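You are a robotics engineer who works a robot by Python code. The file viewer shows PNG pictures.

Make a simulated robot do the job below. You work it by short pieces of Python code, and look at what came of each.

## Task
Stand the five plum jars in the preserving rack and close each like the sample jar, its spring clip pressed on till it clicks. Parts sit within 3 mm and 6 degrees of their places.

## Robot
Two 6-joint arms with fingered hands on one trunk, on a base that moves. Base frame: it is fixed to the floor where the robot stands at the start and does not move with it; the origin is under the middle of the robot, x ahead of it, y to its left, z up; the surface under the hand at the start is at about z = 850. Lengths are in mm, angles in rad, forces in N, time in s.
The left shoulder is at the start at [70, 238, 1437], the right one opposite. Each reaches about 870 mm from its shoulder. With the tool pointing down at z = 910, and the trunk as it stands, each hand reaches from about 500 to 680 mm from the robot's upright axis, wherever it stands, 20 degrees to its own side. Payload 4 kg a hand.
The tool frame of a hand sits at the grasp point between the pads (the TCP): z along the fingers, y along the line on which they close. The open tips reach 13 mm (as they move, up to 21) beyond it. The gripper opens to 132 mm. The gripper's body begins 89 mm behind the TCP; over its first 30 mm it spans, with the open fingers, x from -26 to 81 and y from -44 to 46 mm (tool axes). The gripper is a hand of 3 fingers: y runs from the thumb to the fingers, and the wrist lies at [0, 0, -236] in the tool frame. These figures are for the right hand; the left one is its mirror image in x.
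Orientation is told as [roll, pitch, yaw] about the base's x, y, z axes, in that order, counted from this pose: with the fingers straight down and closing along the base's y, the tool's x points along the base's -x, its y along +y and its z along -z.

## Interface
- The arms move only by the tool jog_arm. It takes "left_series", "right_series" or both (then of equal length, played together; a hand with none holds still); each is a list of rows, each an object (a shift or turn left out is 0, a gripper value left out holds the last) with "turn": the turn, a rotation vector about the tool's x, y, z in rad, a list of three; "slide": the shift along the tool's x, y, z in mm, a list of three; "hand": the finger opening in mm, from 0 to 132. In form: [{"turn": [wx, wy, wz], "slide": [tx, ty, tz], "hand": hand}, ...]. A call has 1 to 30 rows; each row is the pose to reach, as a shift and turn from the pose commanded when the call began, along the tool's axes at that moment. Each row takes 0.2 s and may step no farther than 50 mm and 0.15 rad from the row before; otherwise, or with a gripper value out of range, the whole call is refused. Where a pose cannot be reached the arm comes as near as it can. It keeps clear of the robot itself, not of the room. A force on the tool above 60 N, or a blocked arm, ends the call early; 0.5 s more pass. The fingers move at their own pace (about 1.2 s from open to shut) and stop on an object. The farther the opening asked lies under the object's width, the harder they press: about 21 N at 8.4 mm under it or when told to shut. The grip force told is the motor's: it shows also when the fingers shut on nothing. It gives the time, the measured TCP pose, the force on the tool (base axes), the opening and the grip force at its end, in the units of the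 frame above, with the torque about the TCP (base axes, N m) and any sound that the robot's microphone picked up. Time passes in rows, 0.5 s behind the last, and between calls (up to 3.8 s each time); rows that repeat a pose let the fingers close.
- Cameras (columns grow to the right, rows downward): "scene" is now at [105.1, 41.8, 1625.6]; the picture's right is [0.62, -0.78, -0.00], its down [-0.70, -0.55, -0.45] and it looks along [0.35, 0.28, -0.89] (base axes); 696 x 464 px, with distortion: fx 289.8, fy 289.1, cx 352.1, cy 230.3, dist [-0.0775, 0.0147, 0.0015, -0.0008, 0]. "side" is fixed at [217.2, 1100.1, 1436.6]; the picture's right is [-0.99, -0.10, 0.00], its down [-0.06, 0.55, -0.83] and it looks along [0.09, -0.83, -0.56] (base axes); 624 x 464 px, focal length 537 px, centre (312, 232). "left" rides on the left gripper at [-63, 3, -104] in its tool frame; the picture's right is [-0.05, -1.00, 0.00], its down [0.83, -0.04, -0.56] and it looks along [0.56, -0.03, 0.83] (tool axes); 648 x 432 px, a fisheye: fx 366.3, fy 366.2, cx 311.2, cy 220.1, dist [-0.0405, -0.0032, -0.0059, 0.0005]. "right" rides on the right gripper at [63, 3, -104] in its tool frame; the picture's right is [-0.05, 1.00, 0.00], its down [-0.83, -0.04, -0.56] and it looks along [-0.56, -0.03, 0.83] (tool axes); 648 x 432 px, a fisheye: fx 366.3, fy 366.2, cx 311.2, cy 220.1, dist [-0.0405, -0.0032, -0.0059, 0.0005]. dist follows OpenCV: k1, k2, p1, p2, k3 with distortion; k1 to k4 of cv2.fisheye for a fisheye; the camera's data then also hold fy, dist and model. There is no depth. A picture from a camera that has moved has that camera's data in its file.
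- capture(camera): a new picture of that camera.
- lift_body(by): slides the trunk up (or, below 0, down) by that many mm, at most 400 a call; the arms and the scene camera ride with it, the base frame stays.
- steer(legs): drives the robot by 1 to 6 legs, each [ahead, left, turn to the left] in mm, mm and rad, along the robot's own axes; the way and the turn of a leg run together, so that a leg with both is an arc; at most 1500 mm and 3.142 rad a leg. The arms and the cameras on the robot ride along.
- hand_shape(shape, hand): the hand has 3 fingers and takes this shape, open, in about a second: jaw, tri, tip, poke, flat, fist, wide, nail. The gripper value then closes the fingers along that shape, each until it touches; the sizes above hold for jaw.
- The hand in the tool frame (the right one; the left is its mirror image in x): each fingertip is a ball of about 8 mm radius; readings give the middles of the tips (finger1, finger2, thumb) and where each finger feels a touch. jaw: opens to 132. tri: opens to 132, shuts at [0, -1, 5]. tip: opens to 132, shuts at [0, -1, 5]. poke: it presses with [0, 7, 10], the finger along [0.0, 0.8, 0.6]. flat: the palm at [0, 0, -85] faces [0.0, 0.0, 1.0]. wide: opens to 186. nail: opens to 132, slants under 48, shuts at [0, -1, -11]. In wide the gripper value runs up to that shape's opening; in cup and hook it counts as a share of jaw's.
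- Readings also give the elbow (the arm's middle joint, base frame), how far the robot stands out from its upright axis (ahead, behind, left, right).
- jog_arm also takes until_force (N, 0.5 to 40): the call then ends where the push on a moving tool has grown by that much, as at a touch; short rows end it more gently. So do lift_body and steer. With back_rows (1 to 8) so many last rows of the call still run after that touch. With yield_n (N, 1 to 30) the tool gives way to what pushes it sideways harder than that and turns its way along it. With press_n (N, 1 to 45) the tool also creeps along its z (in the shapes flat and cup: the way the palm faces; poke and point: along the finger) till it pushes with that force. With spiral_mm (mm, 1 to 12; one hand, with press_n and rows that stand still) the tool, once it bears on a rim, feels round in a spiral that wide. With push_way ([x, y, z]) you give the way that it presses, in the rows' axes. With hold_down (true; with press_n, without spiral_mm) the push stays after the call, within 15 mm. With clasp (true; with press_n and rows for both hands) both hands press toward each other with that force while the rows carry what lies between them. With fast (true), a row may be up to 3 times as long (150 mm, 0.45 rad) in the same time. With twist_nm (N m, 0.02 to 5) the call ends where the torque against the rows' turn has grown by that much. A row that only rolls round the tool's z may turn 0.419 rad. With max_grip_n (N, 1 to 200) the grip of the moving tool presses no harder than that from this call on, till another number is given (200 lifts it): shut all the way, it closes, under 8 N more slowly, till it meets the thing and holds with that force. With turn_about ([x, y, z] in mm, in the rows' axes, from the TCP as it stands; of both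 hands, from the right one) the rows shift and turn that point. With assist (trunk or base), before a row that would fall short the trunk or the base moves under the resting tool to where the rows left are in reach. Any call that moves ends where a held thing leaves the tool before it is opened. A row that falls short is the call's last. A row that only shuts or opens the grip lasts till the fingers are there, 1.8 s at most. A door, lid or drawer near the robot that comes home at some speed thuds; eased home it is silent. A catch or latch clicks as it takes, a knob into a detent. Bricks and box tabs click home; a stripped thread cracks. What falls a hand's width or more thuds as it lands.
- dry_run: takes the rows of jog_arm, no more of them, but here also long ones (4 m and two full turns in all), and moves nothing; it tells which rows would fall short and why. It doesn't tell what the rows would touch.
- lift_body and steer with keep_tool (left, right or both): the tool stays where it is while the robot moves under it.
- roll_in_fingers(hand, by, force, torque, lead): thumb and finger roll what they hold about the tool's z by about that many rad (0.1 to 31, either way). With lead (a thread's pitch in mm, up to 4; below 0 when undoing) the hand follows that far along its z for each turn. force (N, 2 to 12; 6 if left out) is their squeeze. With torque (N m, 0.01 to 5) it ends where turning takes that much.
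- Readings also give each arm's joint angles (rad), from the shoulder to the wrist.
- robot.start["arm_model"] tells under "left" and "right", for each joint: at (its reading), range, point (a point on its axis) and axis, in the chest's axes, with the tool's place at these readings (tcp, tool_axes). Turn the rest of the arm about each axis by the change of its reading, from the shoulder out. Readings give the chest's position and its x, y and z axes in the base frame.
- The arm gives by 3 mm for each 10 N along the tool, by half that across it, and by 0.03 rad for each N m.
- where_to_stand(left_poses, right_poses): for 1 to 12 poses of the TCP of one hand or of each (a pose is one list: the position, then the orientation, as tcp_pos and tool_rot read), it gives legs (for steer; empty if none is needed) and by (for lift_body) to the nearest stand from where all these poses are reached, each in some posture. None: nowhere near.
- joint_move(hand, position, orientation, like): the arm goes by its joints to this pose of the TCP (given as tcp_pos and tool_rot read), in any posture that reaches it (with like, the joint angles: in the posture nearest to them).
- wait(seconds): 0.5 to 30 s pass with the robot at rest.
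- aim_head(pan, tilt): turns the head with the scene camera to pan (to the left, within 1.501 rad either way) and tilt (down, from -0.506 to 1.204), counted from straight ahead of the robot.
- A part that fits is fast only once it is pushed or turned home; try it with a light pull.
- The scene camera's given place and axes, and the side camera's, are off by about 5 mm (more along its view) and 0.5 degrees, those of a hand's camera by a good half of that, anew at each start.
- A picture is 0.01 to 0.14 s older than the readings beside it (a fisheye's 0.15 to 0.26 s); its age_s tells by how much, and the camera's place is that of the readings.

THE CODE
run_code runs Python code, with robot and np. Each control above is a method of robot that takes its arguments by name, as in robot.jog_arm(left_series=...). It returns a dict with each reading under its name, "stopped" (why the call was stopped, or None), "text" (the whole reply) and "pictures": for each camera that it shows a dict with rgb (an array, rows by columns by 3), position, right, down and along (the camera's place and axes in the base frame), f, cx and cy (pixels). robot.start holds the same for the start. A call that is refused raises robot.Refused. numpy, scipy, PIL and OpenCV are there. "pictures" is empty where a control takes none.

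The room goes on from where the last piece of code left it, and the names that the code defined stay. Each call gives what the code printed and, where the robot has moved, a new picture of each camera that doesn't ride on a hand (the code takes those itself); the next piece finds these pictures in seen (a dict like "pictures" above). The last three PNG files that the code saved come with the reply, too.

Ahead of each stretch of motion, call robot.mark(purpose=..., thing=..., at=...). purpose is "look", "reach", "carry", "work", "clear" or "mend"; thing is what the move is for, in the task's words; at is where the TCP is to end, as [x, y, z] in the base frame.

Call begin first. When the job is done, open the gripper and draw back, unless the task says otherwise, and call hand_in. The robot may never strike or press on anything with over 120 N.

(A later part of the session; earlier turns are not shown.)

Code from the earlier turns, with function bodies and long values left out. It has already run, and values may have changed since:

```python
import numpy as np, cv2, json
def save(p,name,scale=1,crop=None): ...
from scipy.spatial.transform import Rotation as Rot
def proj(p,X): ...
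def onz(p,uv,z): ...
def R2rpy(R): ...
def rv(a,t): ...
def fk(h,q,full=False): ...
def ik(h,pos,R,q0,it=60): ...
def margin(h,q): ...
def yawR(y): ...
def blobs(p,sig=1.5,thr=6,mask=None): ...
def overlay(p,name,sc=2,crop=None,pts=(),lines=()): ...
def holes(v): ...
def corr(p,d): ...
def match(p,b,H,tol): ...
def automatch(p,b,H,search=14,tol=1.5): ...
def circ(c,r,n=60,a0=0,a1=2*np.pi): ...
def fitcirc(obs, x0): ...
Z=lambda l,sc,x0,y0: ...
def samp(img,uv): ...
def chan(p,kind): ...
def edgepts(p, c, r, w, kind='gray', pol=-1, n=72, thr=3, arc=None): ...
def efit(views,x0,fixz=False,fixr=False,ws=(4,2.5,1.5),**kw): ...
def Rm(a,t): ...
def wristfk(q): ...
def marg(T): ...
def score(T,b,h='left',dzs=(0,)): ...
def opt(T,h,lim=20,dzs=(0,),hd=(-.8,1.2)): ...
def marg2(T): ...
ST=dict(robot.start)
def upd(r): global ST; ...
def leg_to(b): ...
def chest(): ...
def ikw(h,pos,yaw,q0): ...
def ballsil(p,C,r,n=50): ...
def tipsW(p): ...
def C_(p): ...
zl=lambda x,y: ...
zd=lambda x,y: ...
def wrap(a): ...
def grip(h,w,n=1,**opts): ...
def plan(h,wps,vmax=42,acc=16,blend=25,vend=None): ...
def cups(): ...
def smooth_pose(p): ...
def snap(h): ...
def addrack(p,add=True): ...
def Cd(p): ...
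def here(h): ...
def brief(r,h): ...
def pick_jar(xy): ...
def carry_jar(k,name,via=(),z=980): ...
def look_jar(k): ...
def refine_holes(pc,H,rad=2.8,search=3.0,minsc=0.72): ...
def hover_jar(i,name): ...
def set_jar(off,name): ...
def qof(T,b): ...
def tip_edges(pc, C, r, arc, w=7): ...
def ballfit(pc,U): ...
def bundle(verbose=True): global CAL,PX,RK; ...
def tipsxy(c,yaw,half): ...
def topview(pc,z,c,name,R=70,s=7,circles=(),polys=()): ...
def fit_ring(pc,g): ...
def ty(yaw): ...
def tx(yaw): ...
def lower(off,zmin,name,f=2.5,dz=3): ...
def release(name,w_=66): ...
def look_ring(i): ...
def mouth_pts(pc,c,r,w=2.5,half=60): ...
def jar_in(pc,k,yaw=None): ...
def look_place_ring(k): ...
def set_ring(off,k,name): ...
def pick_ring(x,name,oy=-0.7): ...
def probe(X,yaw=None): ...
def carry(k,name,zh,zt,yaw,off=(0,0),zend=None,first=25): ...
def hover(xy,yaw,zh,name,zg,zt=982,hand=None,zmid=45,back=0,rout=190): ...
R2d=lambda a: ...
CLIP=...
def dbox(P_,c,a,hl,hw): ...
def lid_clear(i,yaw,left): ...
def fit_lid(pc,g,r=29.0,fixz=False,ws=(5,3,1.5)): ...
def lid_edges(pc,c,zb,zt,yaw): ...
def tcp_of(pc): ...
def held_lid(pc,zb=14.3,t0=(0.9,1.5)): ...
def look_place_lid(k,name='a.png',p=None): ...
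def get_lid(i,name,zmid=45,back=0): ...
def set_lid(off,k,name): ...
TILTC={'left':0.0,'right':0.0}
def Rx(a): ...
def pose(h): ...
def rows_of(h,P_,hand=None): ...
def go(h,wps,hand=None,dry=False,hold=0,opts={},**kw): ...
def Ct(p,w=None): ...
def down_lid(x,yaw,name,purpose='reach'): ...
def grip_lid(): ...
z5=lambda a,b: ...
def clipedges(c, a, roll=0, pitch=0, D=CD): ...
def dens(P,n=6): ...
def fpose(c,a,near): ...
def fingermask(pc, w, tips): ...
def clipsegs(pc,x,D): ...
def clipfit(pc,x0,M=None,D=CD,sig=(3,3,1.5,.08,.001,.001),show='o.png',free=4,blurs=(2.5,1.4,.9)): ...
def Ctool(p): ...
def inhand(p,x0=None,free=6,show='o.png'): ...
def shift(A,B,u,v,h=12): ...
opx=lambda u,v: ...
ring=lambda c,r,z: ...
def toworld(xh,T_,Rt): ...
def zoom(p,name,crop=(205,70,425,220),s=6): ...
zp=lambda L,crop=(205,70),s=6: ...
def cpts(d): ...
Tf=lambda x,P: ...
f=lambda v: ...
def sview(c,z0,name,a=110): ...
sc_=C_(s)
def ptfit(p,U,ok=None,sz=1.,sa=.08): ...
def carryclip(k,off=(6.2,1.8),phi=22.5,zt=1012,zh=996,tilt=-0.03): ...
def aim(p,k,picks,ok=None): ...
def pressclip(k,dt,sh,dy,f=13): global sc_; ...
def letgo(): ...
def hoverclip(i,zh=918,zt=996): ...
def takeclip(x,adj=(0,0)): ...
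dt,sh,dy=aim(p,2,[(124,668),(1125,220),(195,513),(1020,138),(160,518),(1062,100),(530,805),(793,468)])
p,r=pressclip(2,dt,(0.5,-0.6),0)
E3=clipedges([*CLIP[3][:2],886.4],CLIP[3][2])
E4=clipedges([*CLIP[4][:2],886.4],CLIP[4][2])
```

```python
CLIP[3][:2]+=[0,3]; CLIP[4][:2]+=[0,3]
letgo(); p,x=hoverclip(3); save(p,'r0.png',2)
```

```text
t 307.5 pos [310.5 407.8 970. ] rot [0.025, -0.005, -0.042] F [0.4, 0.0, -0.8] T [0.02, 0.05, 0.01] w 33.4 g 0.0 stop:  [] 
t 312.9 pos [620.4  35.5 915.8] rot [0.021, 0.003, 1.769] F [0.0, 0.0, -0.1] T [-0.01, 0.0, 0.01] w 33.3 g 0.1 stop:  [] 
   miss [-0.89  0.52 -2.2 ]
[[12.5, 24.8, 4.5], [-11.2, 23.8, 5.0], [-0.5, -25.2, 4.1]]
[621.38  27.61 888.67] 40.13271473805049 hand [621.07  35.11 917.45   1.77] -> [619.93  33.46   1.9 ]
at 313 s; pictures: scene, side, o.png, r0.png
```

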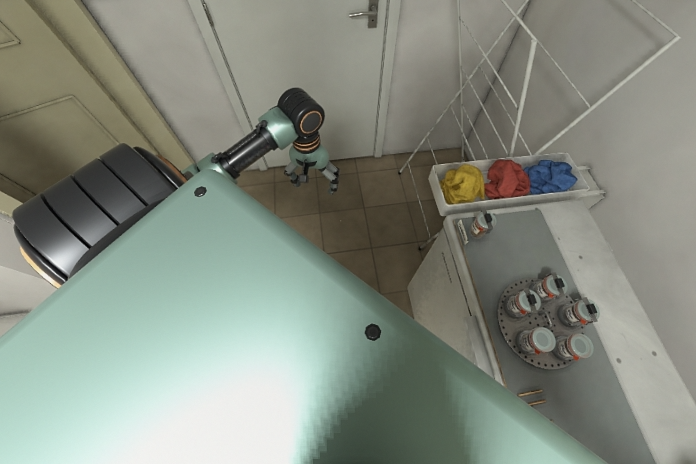

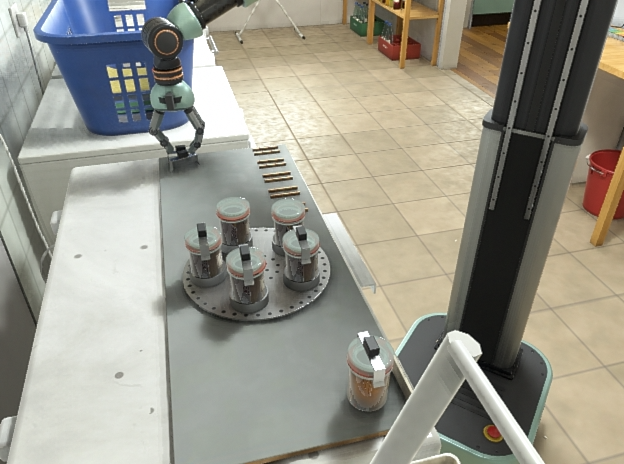

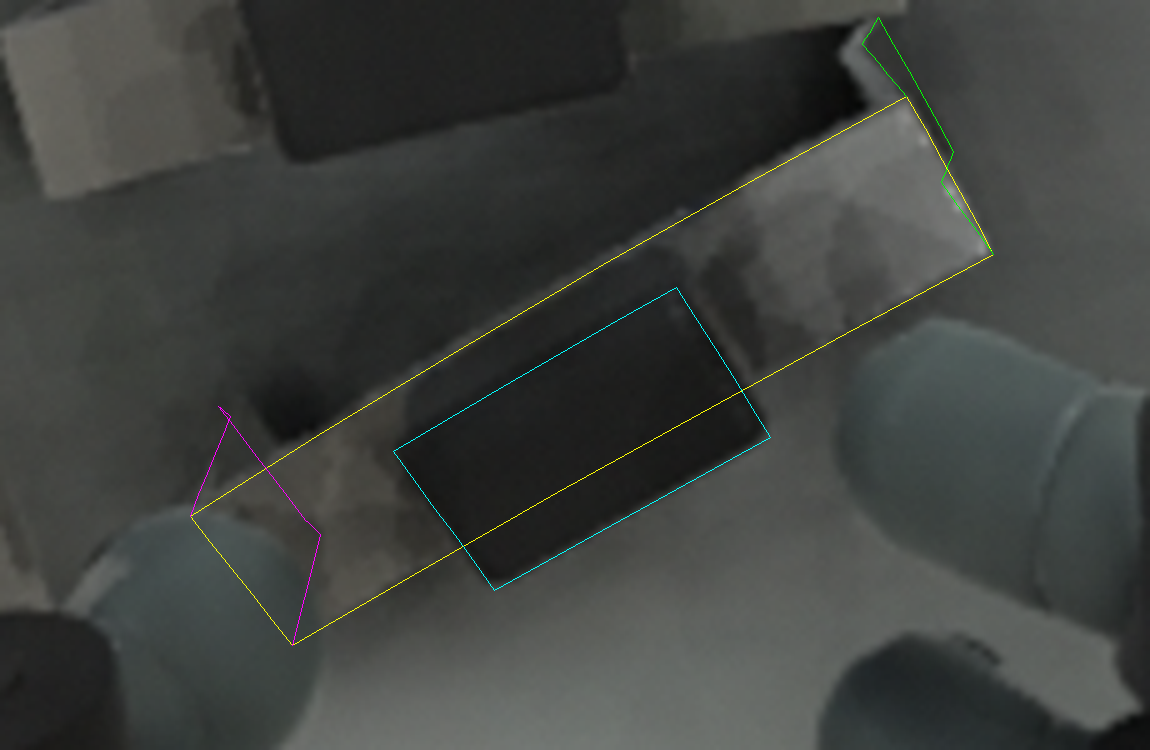

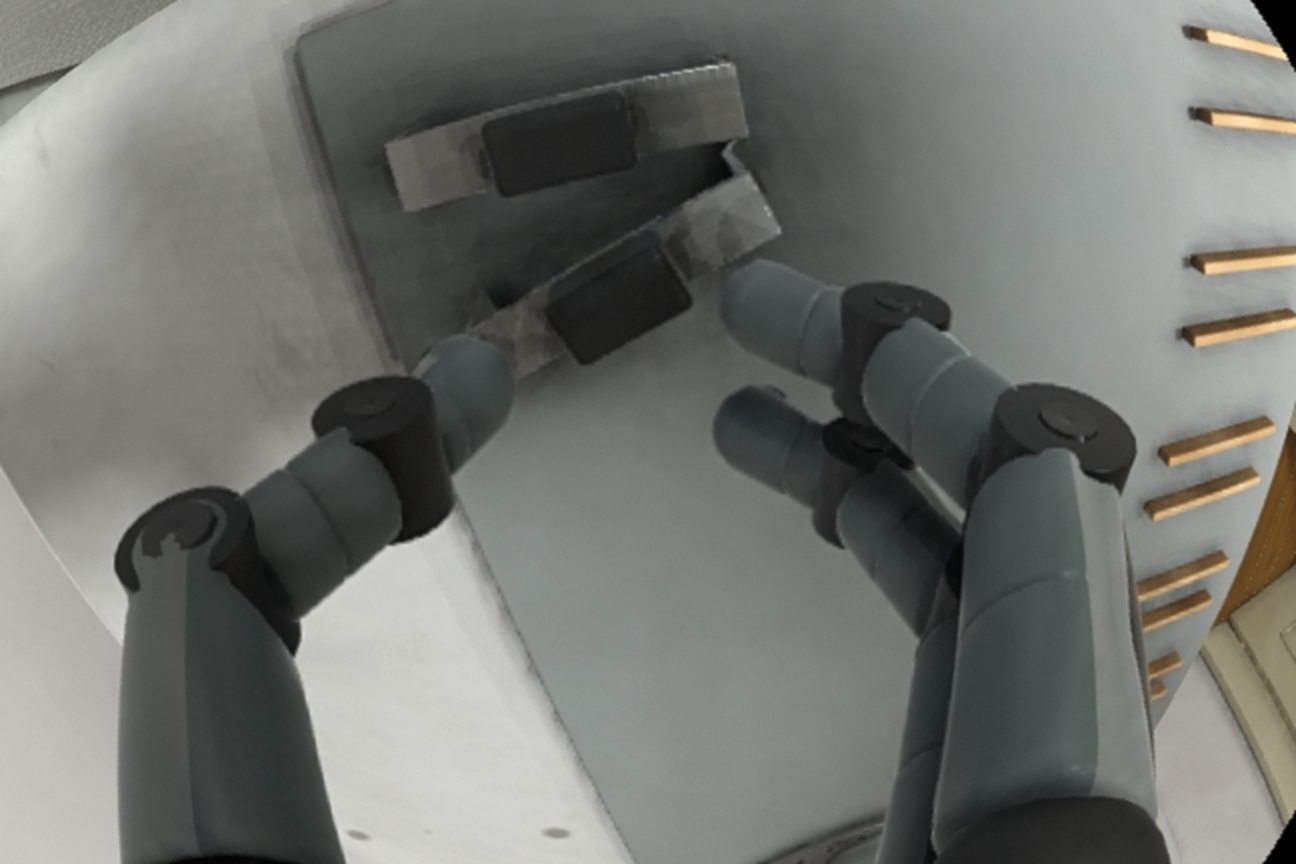

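```python
pc=Ct(p)
x4=clipfit(pc,[637,1,888.6,np.radians(23)],None,sig=(3,3,.5,.08,.001,.001),blurs=(5,4,2.5,1.4,.9),show='o2.png'); print('clip4',x4[:3],np.degrees(x4[3]))
g=fpose(x,x[3],1.8); go('right',[[g[0],g[1],911,g[2]],[g[0],g[1],897,g[2]]],dry=True,vmax=4,acc=3)
p=takeclip(x,(-.1,.3))
```

```text
clip4 [635.04   0.38 888.95] 20.6586688521201
t 314.8 pos [620.   34.5 901.7] rot [0.021, -0.001, 1.897] F [0.7, 0.6, 0.8] T [0.02, 0.0, -0.01] w 33.3 g 0.1 stop: stopped in row 7 (right hand): the force on the tool changed by as much as  [] [None, None, [0.9, -27.6, 13.6]]
[[12.5, 24.8, 4.5], [-11.2, 23.8, 5.0], [-0.5, -25.2, 4.1]]
t 315.9 pos [619.9  34.2 901.2] rot [0.018, -0.003, 1.896] F [0.7, -0.3, 2.5] T [0.0, -0.01, 0.0] w 19.5 g 11.8 stop:  [] [[9.2, 14.8, 8.2], None, [1.3, -12.0, 7.4]]
[[12.2, 18.6, 6.3], [-11.8, 13.6, 4.4], [0.0, -16.1, 2.5]]
at 316 s; pictures: scene, side, o2.png, z1.png
```

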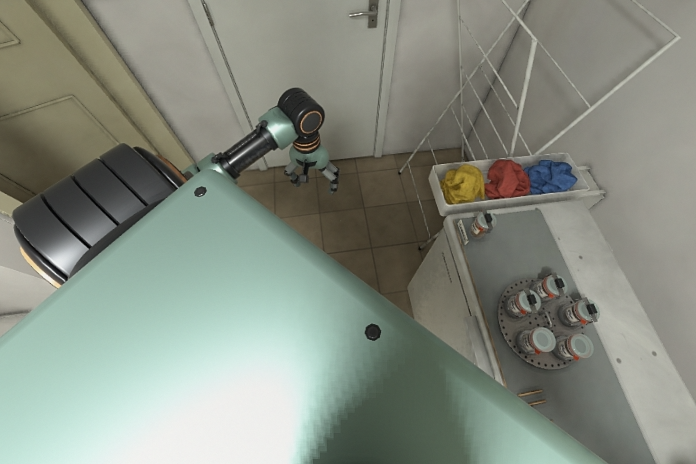

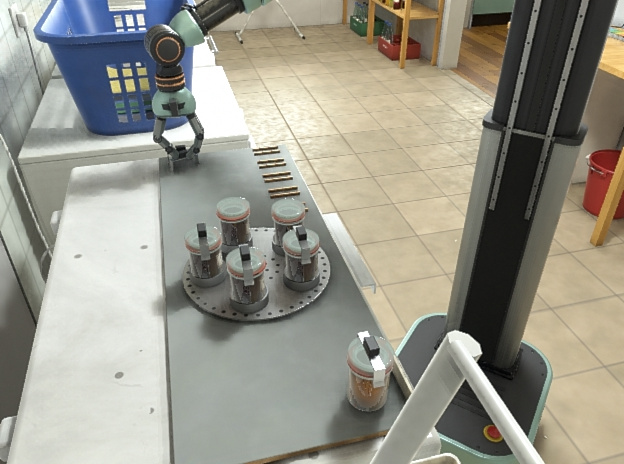

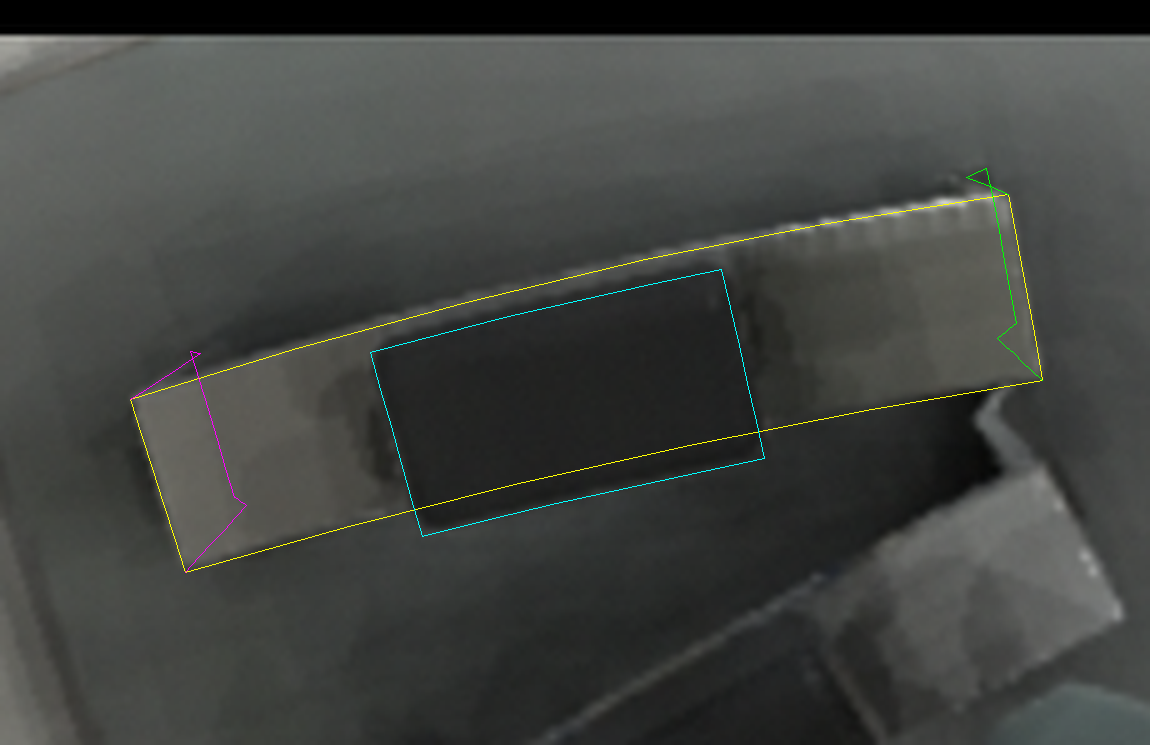

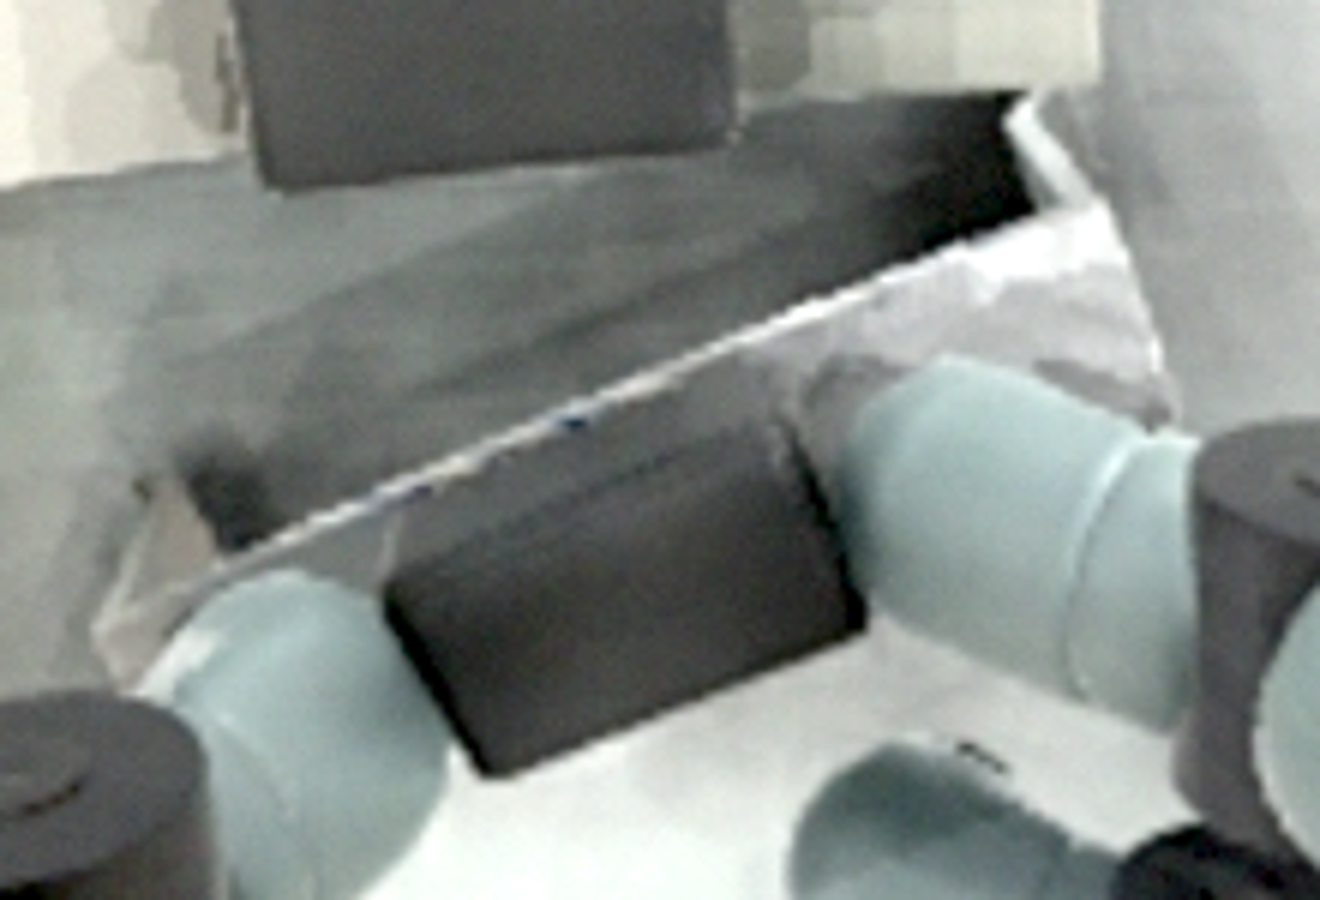

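```python
CLIP[4]=np.array([634.8,1.0,x4[3]])
r=upd(robot.wait(seconds=0.6)); brief(r,'right'); print(r['right_fingertips']); p=snap('right'); zoom(p,'z1.png')
```

```text
t 316.5 pos [620.1  35.4 899.2] rot [0.019, -0.002, 1.896] F [0.1, 1.0, 2.7] T [-0.05, 0.06, -0.03] w 17.4 g 12.6 stop:  [] [[9.6, 15.1, 8.5], None, [2.0, -10.3, 4.2]]
[[12.2, 18.6, 6.3], [-12.1, 9.5, 1.5], [0.6, -15.2, 4.2]]
at 316 s; pictures: scene, side, z1.png
```

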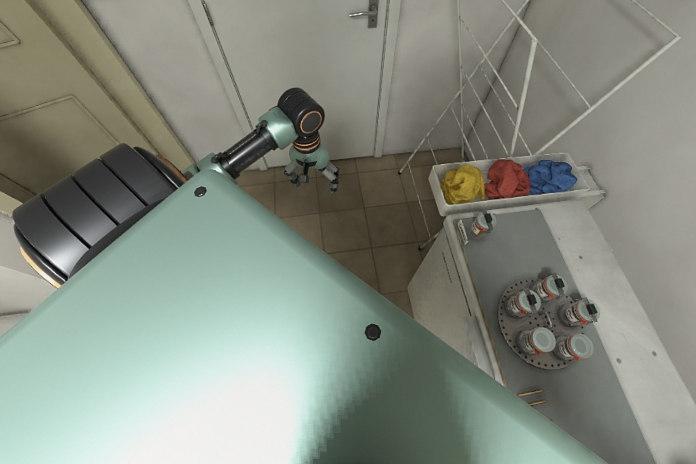

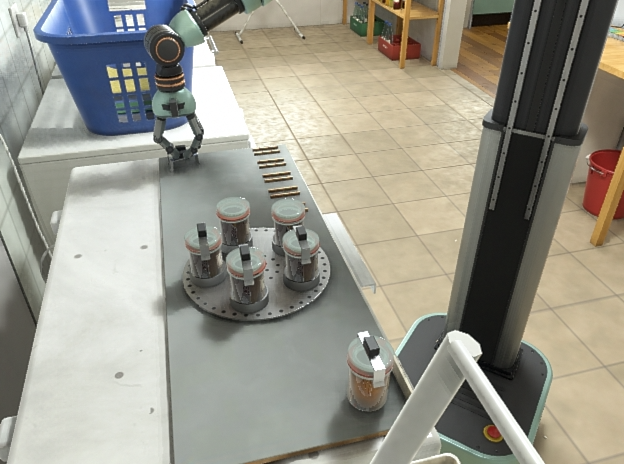

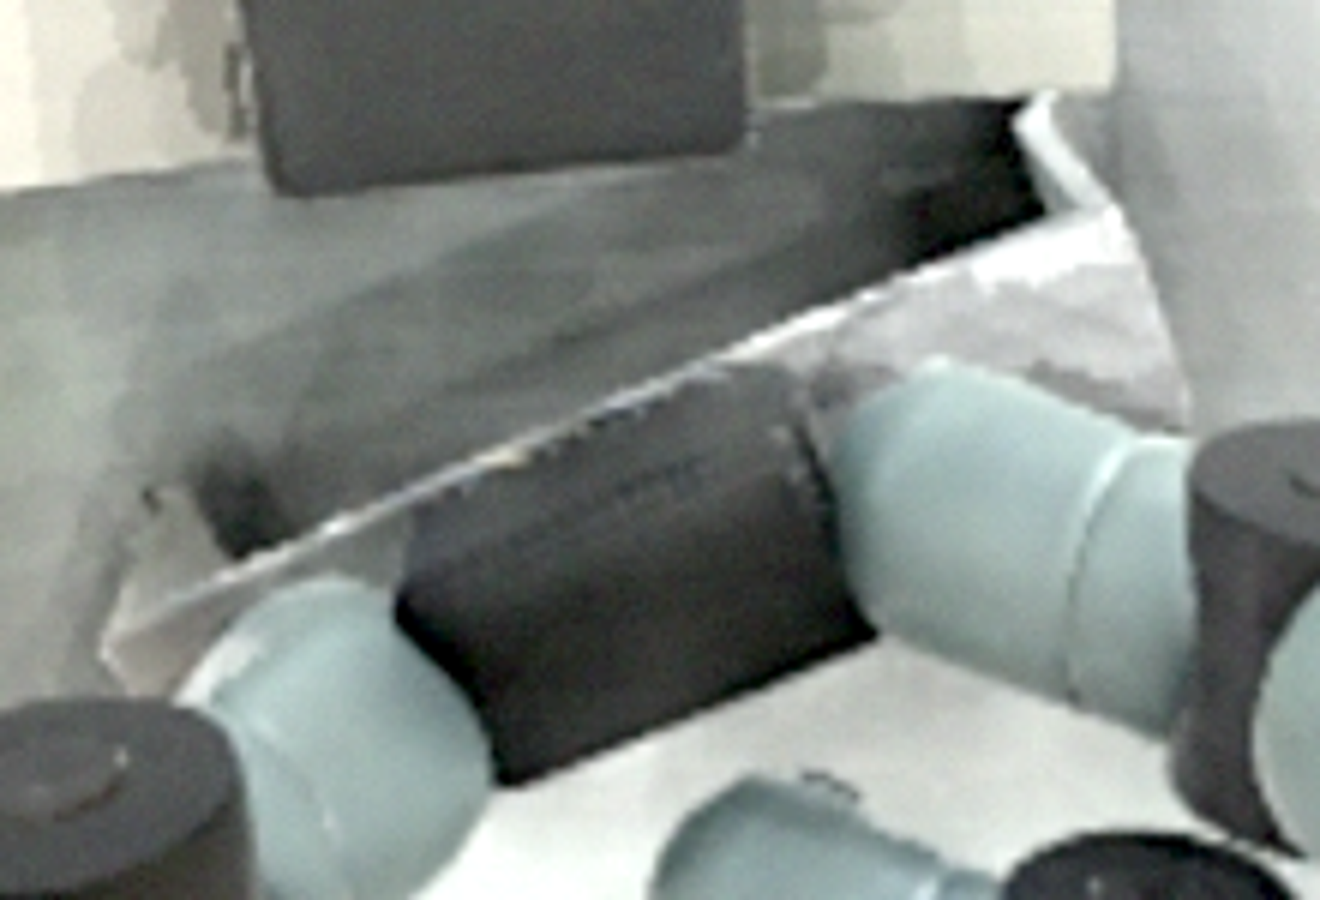

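```python
xh=ptfit(p,zp([(100,643),(1122,207),(188,488),(1017,122),(143,492),(508,790),(790,440)]),[0,1,2,3,4,6,7],sz=3)
Rc=Rot.from_euler('xyz',[xh[4],xh[5],xh[3]]).as_matrix(); tz=((p['tips']@(yawR(0)@Rx(TILTC['right'])).T-xh[:3])@Rc)[[0,2],2]
if tz.max()<12.2:
    p=carryclip(3,off=(xh[:2]@tx(0),2.0),phi=np.degrees(xh[3])-90,zt=1012,zh=998,tilt=-0.012); save(p,'r0.png',2)
```

```text
band tx,ty [7.41 1.97] z -14.1 phi,roll,pitch [21.74  0.3   0.43] knee [7.45 1.78] res 1.0045744187173256
   tips in clip frame [[17.2, -1.7, 8.2], [-18.5, 0.1, 9.5]]
t 321.7 pos [342.6 317.6 998.4] rot [0.013, 0.004, -0.026] F [-0.1, -1.6, -0.8] T [-0.03, -0.01, 0.0] w 17.3 g 11.1 stop:  [] [[9.5, 13.5, 5.3], None, [2.0, -9.9, 3.9]]
   miss [-2.24 -1.35  0.4 ]
[[11.8, 19.1, 6.3], [-12.1, 9.5, 1.5], [0.6, -15.2, 4.2]]
holes 9 pose fix [ 2.14 -1.69 -0.36] [ 0.01 -0.27 -0.09]
at 322 s; pictures: scene, side, z1.png, r0.png
```

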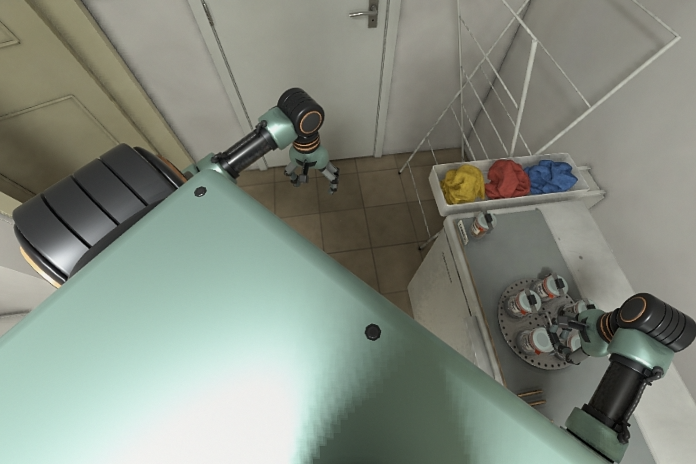

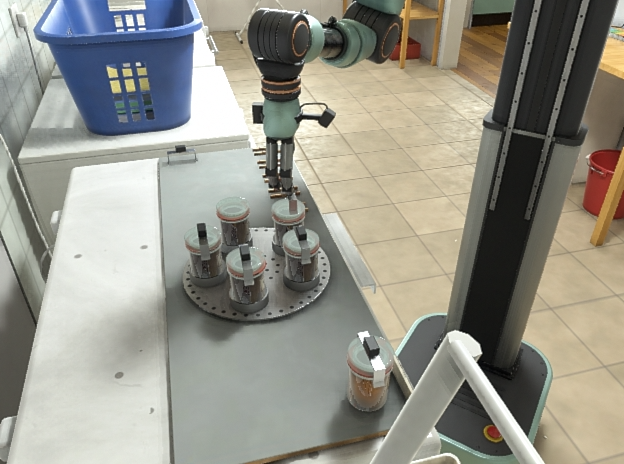

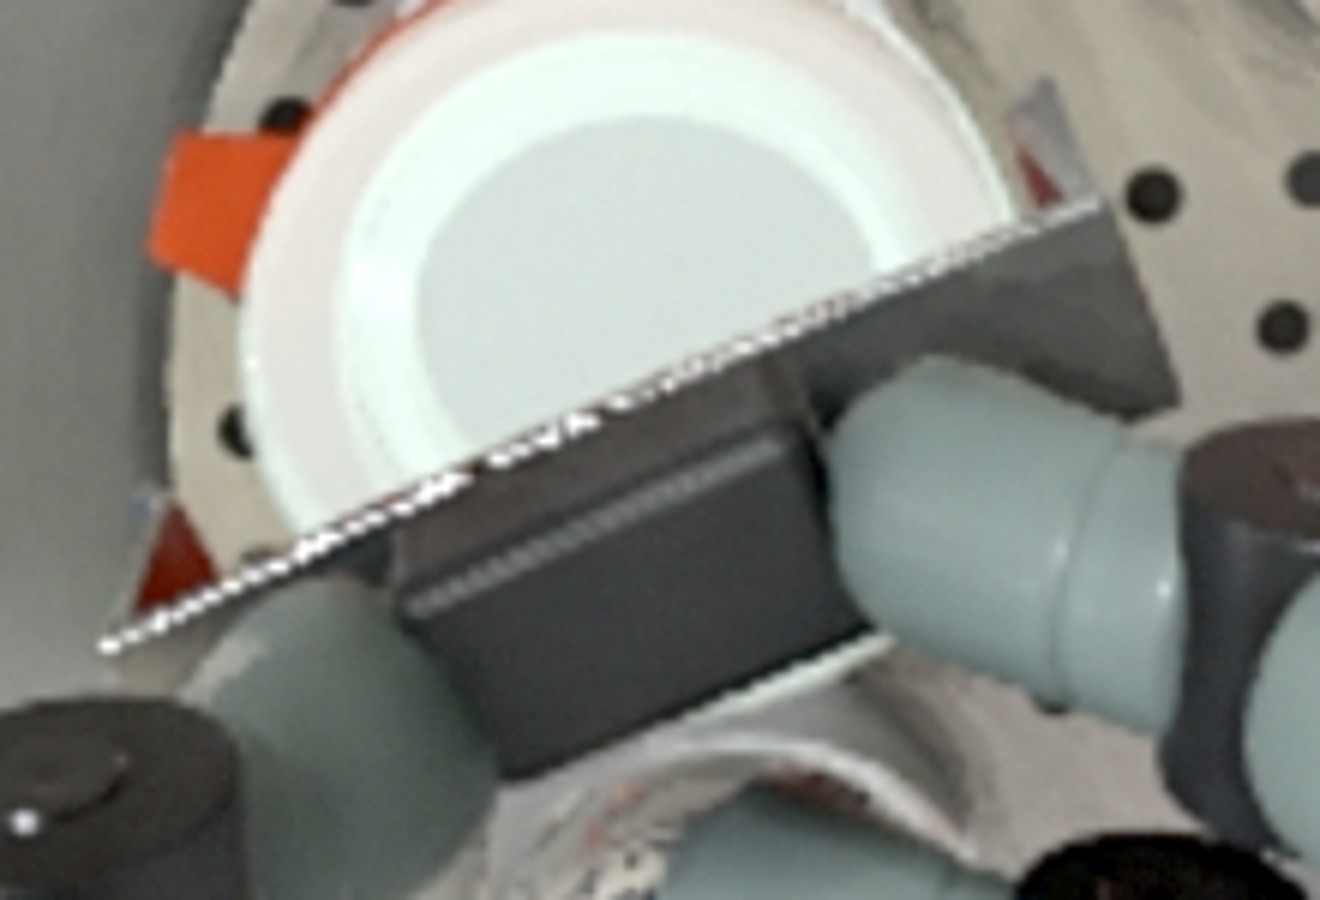

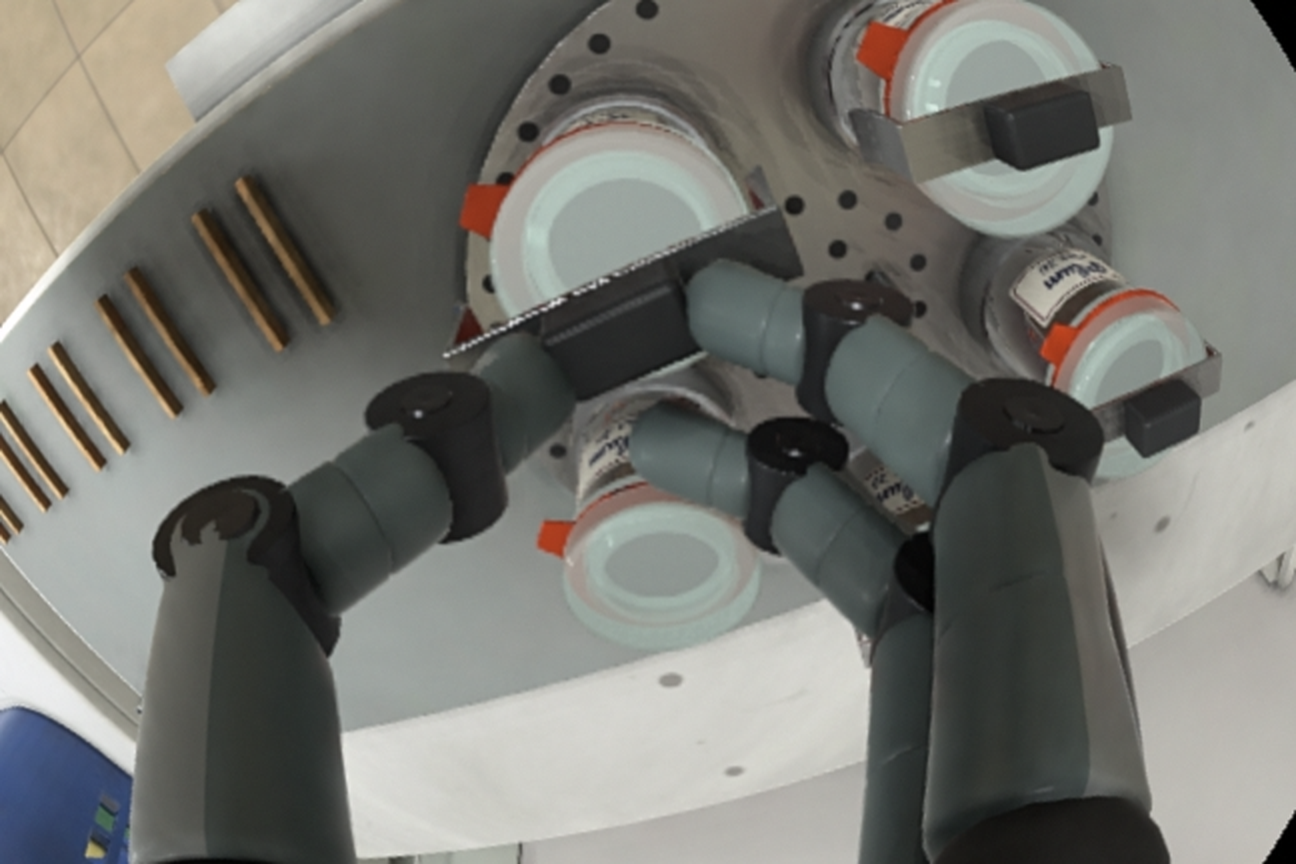

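```python
dt,sh,dy=aim(p,3,[(97,648),(1110,198),(175,490),(1003,115),(135,497),(1050,76),(508,782),(778,440)])
```

```text
tcp by rack [342.26 318.88 997.68] [ 0.01  0.   -0.03] cmd [344.84 318.95 998.    -0.03]
band tx,ty [7.37 1.51] z -14.6 phi,roll,pitch [22.28  0.88  1.17] knee [7.51 0.98] res 1.6535278251433638
   tips in clip frame [[17.9, -2.5, 9.0], [-18.2, 0.2, 9.9]]
band [334.88 320.53 983.06] [110.74   1.17   1.31] knees [334.64 319.91 961.55] lid [337.53 321.55 944.    17.53] (49, 50) LPOS [337.81 320.86] jar [337.5  321.17]
dtilt -0.025 shift [2.83 0.35] dyaw -0.7
at 322 s; pictures: none, as the robot has not moved
```

```python
p,r=pressclip(3,dt*.8,(2.3,0.1),-0.008)
```

```text
t 324.9 pos [345.4 318.7 967.3] rot [0.031, 0.003, -0.036] F [0.6, 0.1, 2.6] T [0.05, 0.02, -0.02] w 16.6 g 12.2 stop: stopped in row 13 (right hand): the force on the tool changed by as much as ['heard: snap'] [[9.8, 15.0, 6.3], None, [2.3, -9.4, 4.3]]
[[12.6, 20.3, 6.1], [-12.4, 8.2, 2.6], [-0.7, -14.2, 2.9]]
holes 11 pose fix [ 0.91 -0.1   0.07] [-0.04 -0.13 -0.03]
tcp by rack [346.02 319.14 967.63]
at 325 s; pictures: scene, side, z1.png, b.png
```

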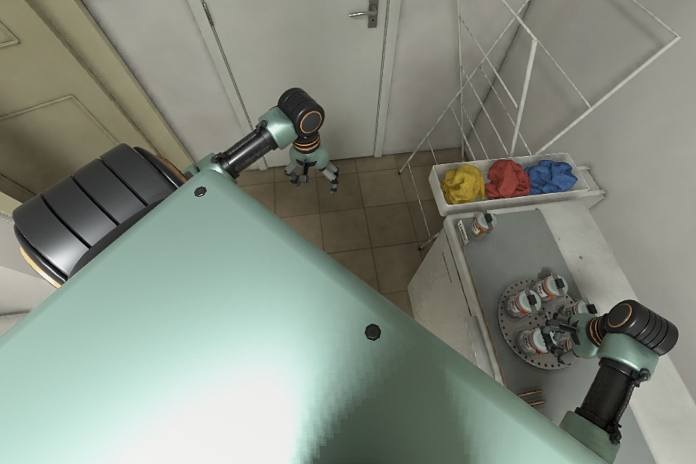

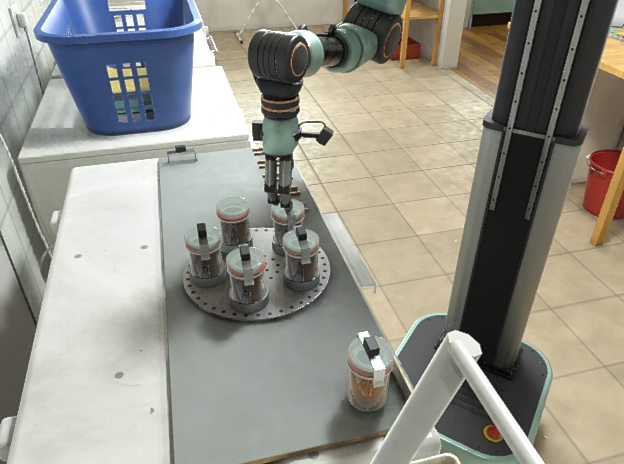

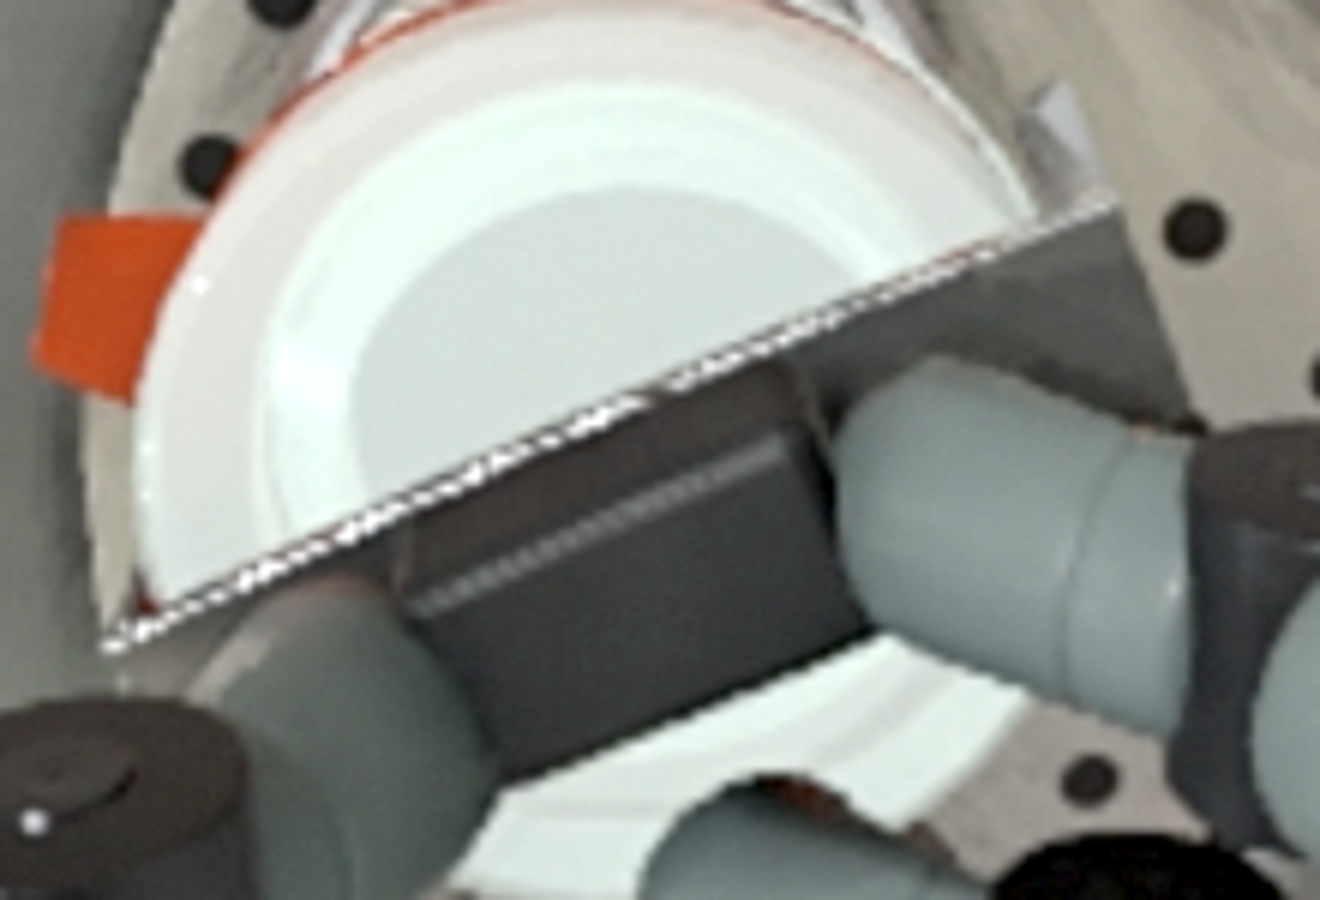

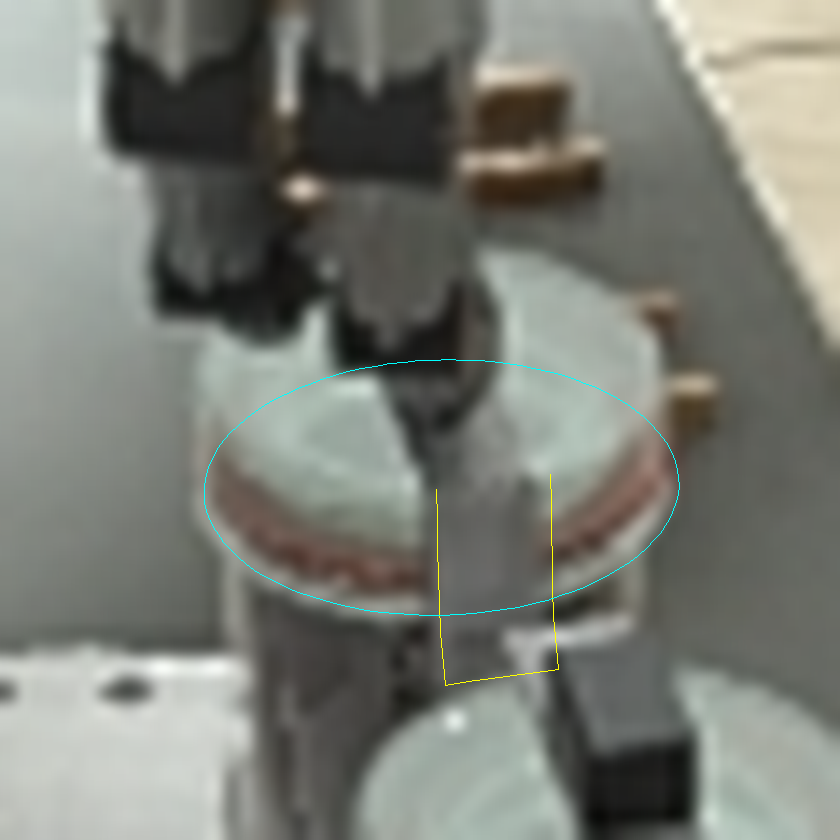

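```python
letgo(); p,x=hoverclip(4); save(p,'r0.png',2)
```

```text
t 325.5 pos [344.8 318.1 968.2] rot [0.031, 0.003, -0.036] F [-0.3, 0.0, -0.4] T [0.01, -0.02, 0.04] w 19.4 g 0.1 stop:  [] [[9.2, 15.8, 6.9], None, [1.8, -10.3, 5.1]]
t 330.8 pos [636.7   5.6 919.5] rot [0.01, 0.004, 1.554] F [1.0, -0.1, 0.9] T [-0.01, 0.02, -0.02] w 34.5 g 0.1 stop:  [] 
   miss [ 1.31 -1.39  1.5 ]
[[12.5, 25.2, 4.8], [-12.4, 24.8, 5.2], [-0.4, -26.0, 3.2]]
[634.34   0.58 886.86] 20.78212767800289 hand [635.72   6.64 918.38   1.56] -> [634.92   6.57   1.56]
at 331 s; pictures: scene, side, o.png, r0.png
```

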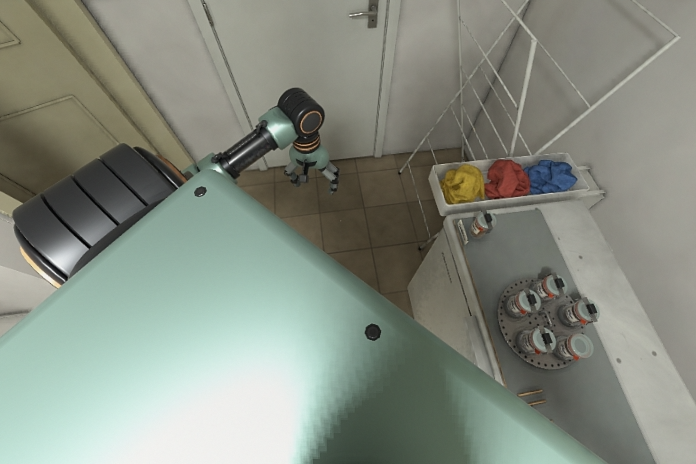

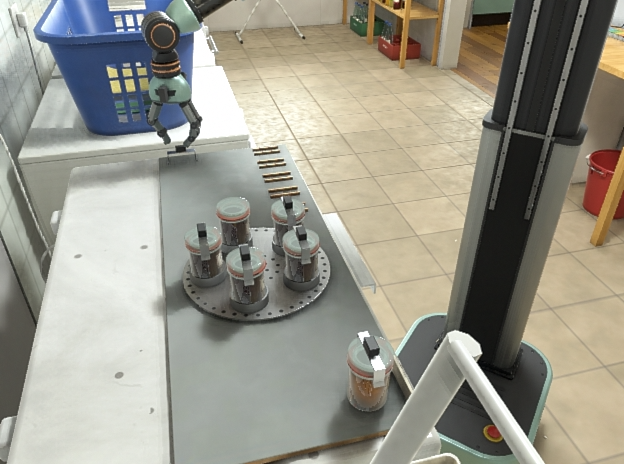

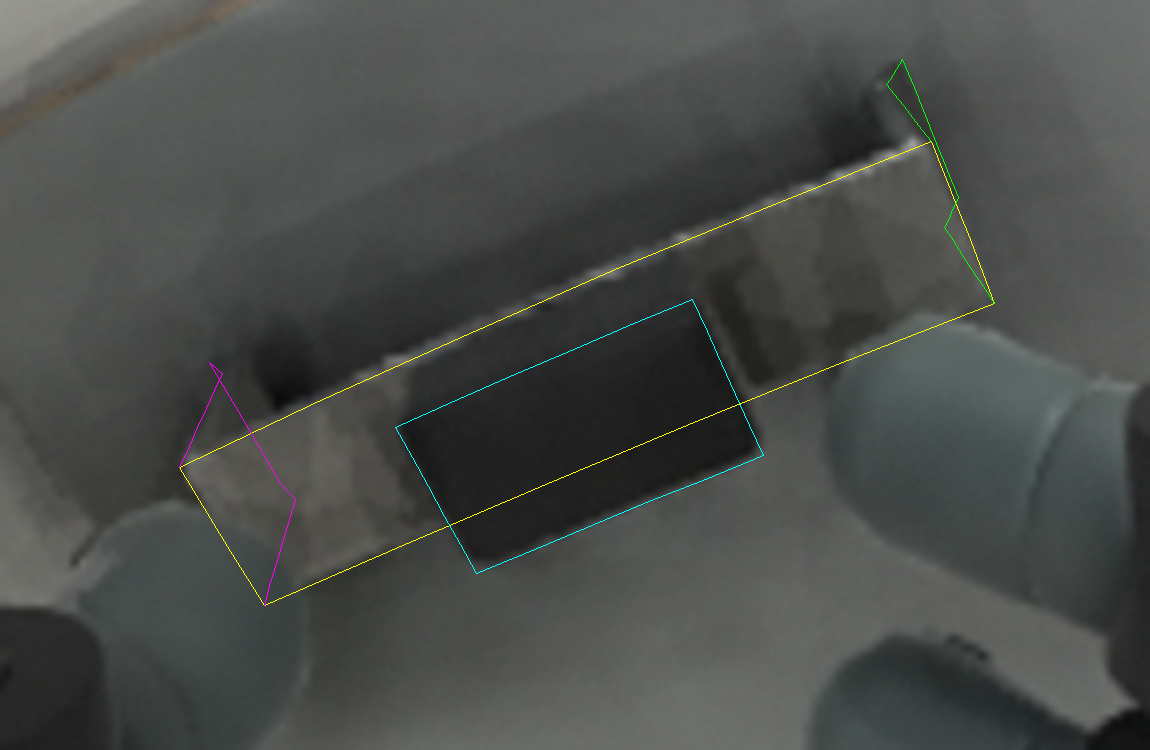

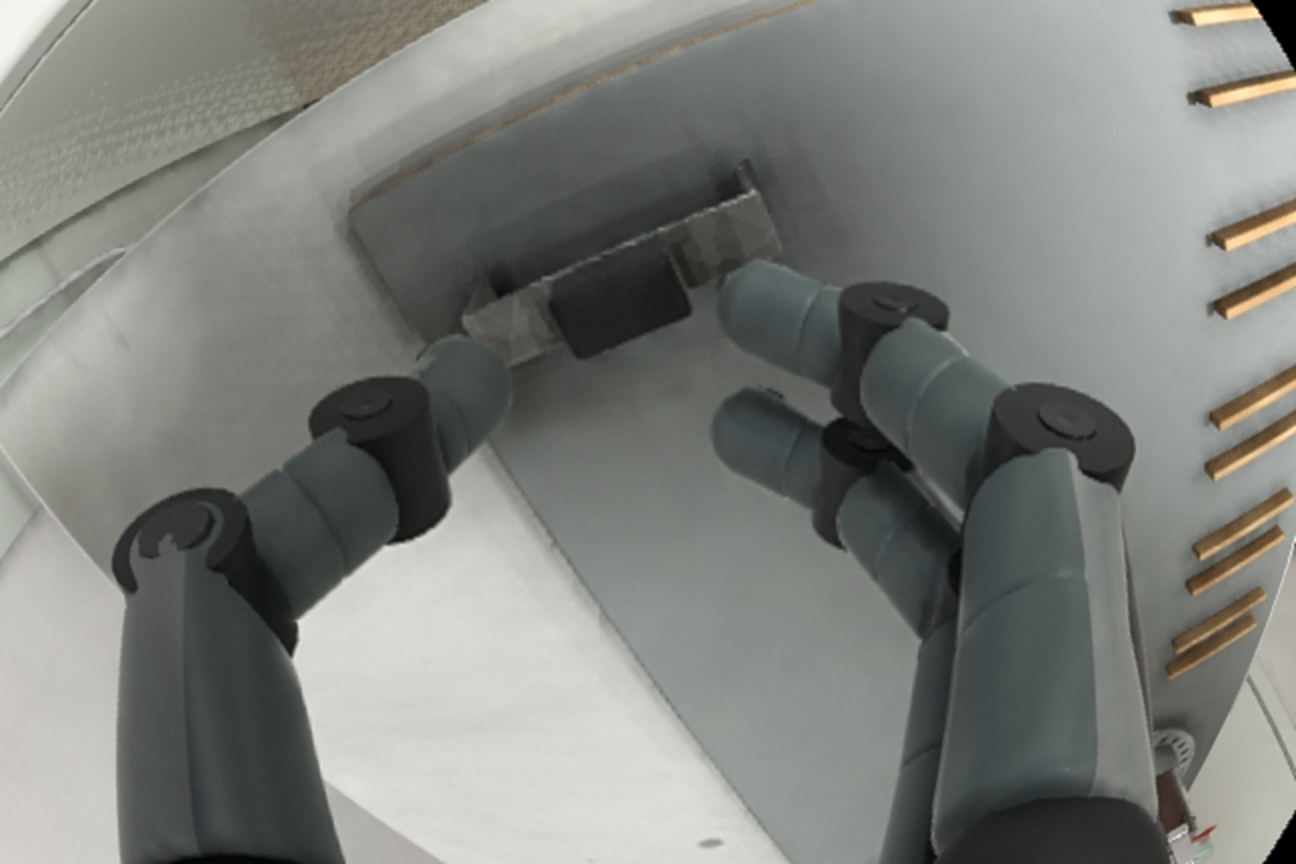

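```python
p=takeclip(x,(0.2,0.1))
if ST['right_fingertips'][1][1]>10.5:
    r=upd(robot.wait(seconds=0.5)); brief(r,'right'); print(r['right_fingertips']); p=snap('right'); zoom(p,'z1.png')
```

```text
t 332.9 pos [634.6   6.9 901.8] rot [0.01, 0.004, 1.554] F [0.5, -1.1, 0.3] T [0.02, -0.04, -0.04] w 34.5 g 0.1 stop: stopped in row 8 (right hand): the force on the tool changed by as much as  [] [None, None, [-1.2, -29.0, 14.2]]
[[12.5, 25.2, 4.8], [-12.4, 24.8, 5.2], [-0.4, -26.0, 3.2]]
t 334.0 pos [636.4   6.5 901.9] rot [0.009, 0.004, 1.554] F [-0.9, -0.4, 2.6] T [-0.04, 0.04, -0.01] w 20.4 g 12.2 stop:  [] [[9.9, 17.6, 12.0], None, [-0.1, -16.5, 11.1]]
[[12.2, 19.9, 4.8], [-12.5, 15.3, 5.1], [0.3, -17.8, 2.6]]
t 334.5 pos [636.1   6.7 901.9] rot [0.012, 0.004, 1.554] F [0.4, 0.1, 2.7] T [-0.07, 0.09, -0.03] w 17.9 g 12.0 stop:  [] [[10.8, 14.9, 8.6], None, [3.1, -10.4, 2.6]]
[[12.3, 19.5, 5.1], [-12.6, 7.1, 2.3], [-0.5, -16.5, 3.1]]
at 335 s; pictures: scene, side, z1.png
```

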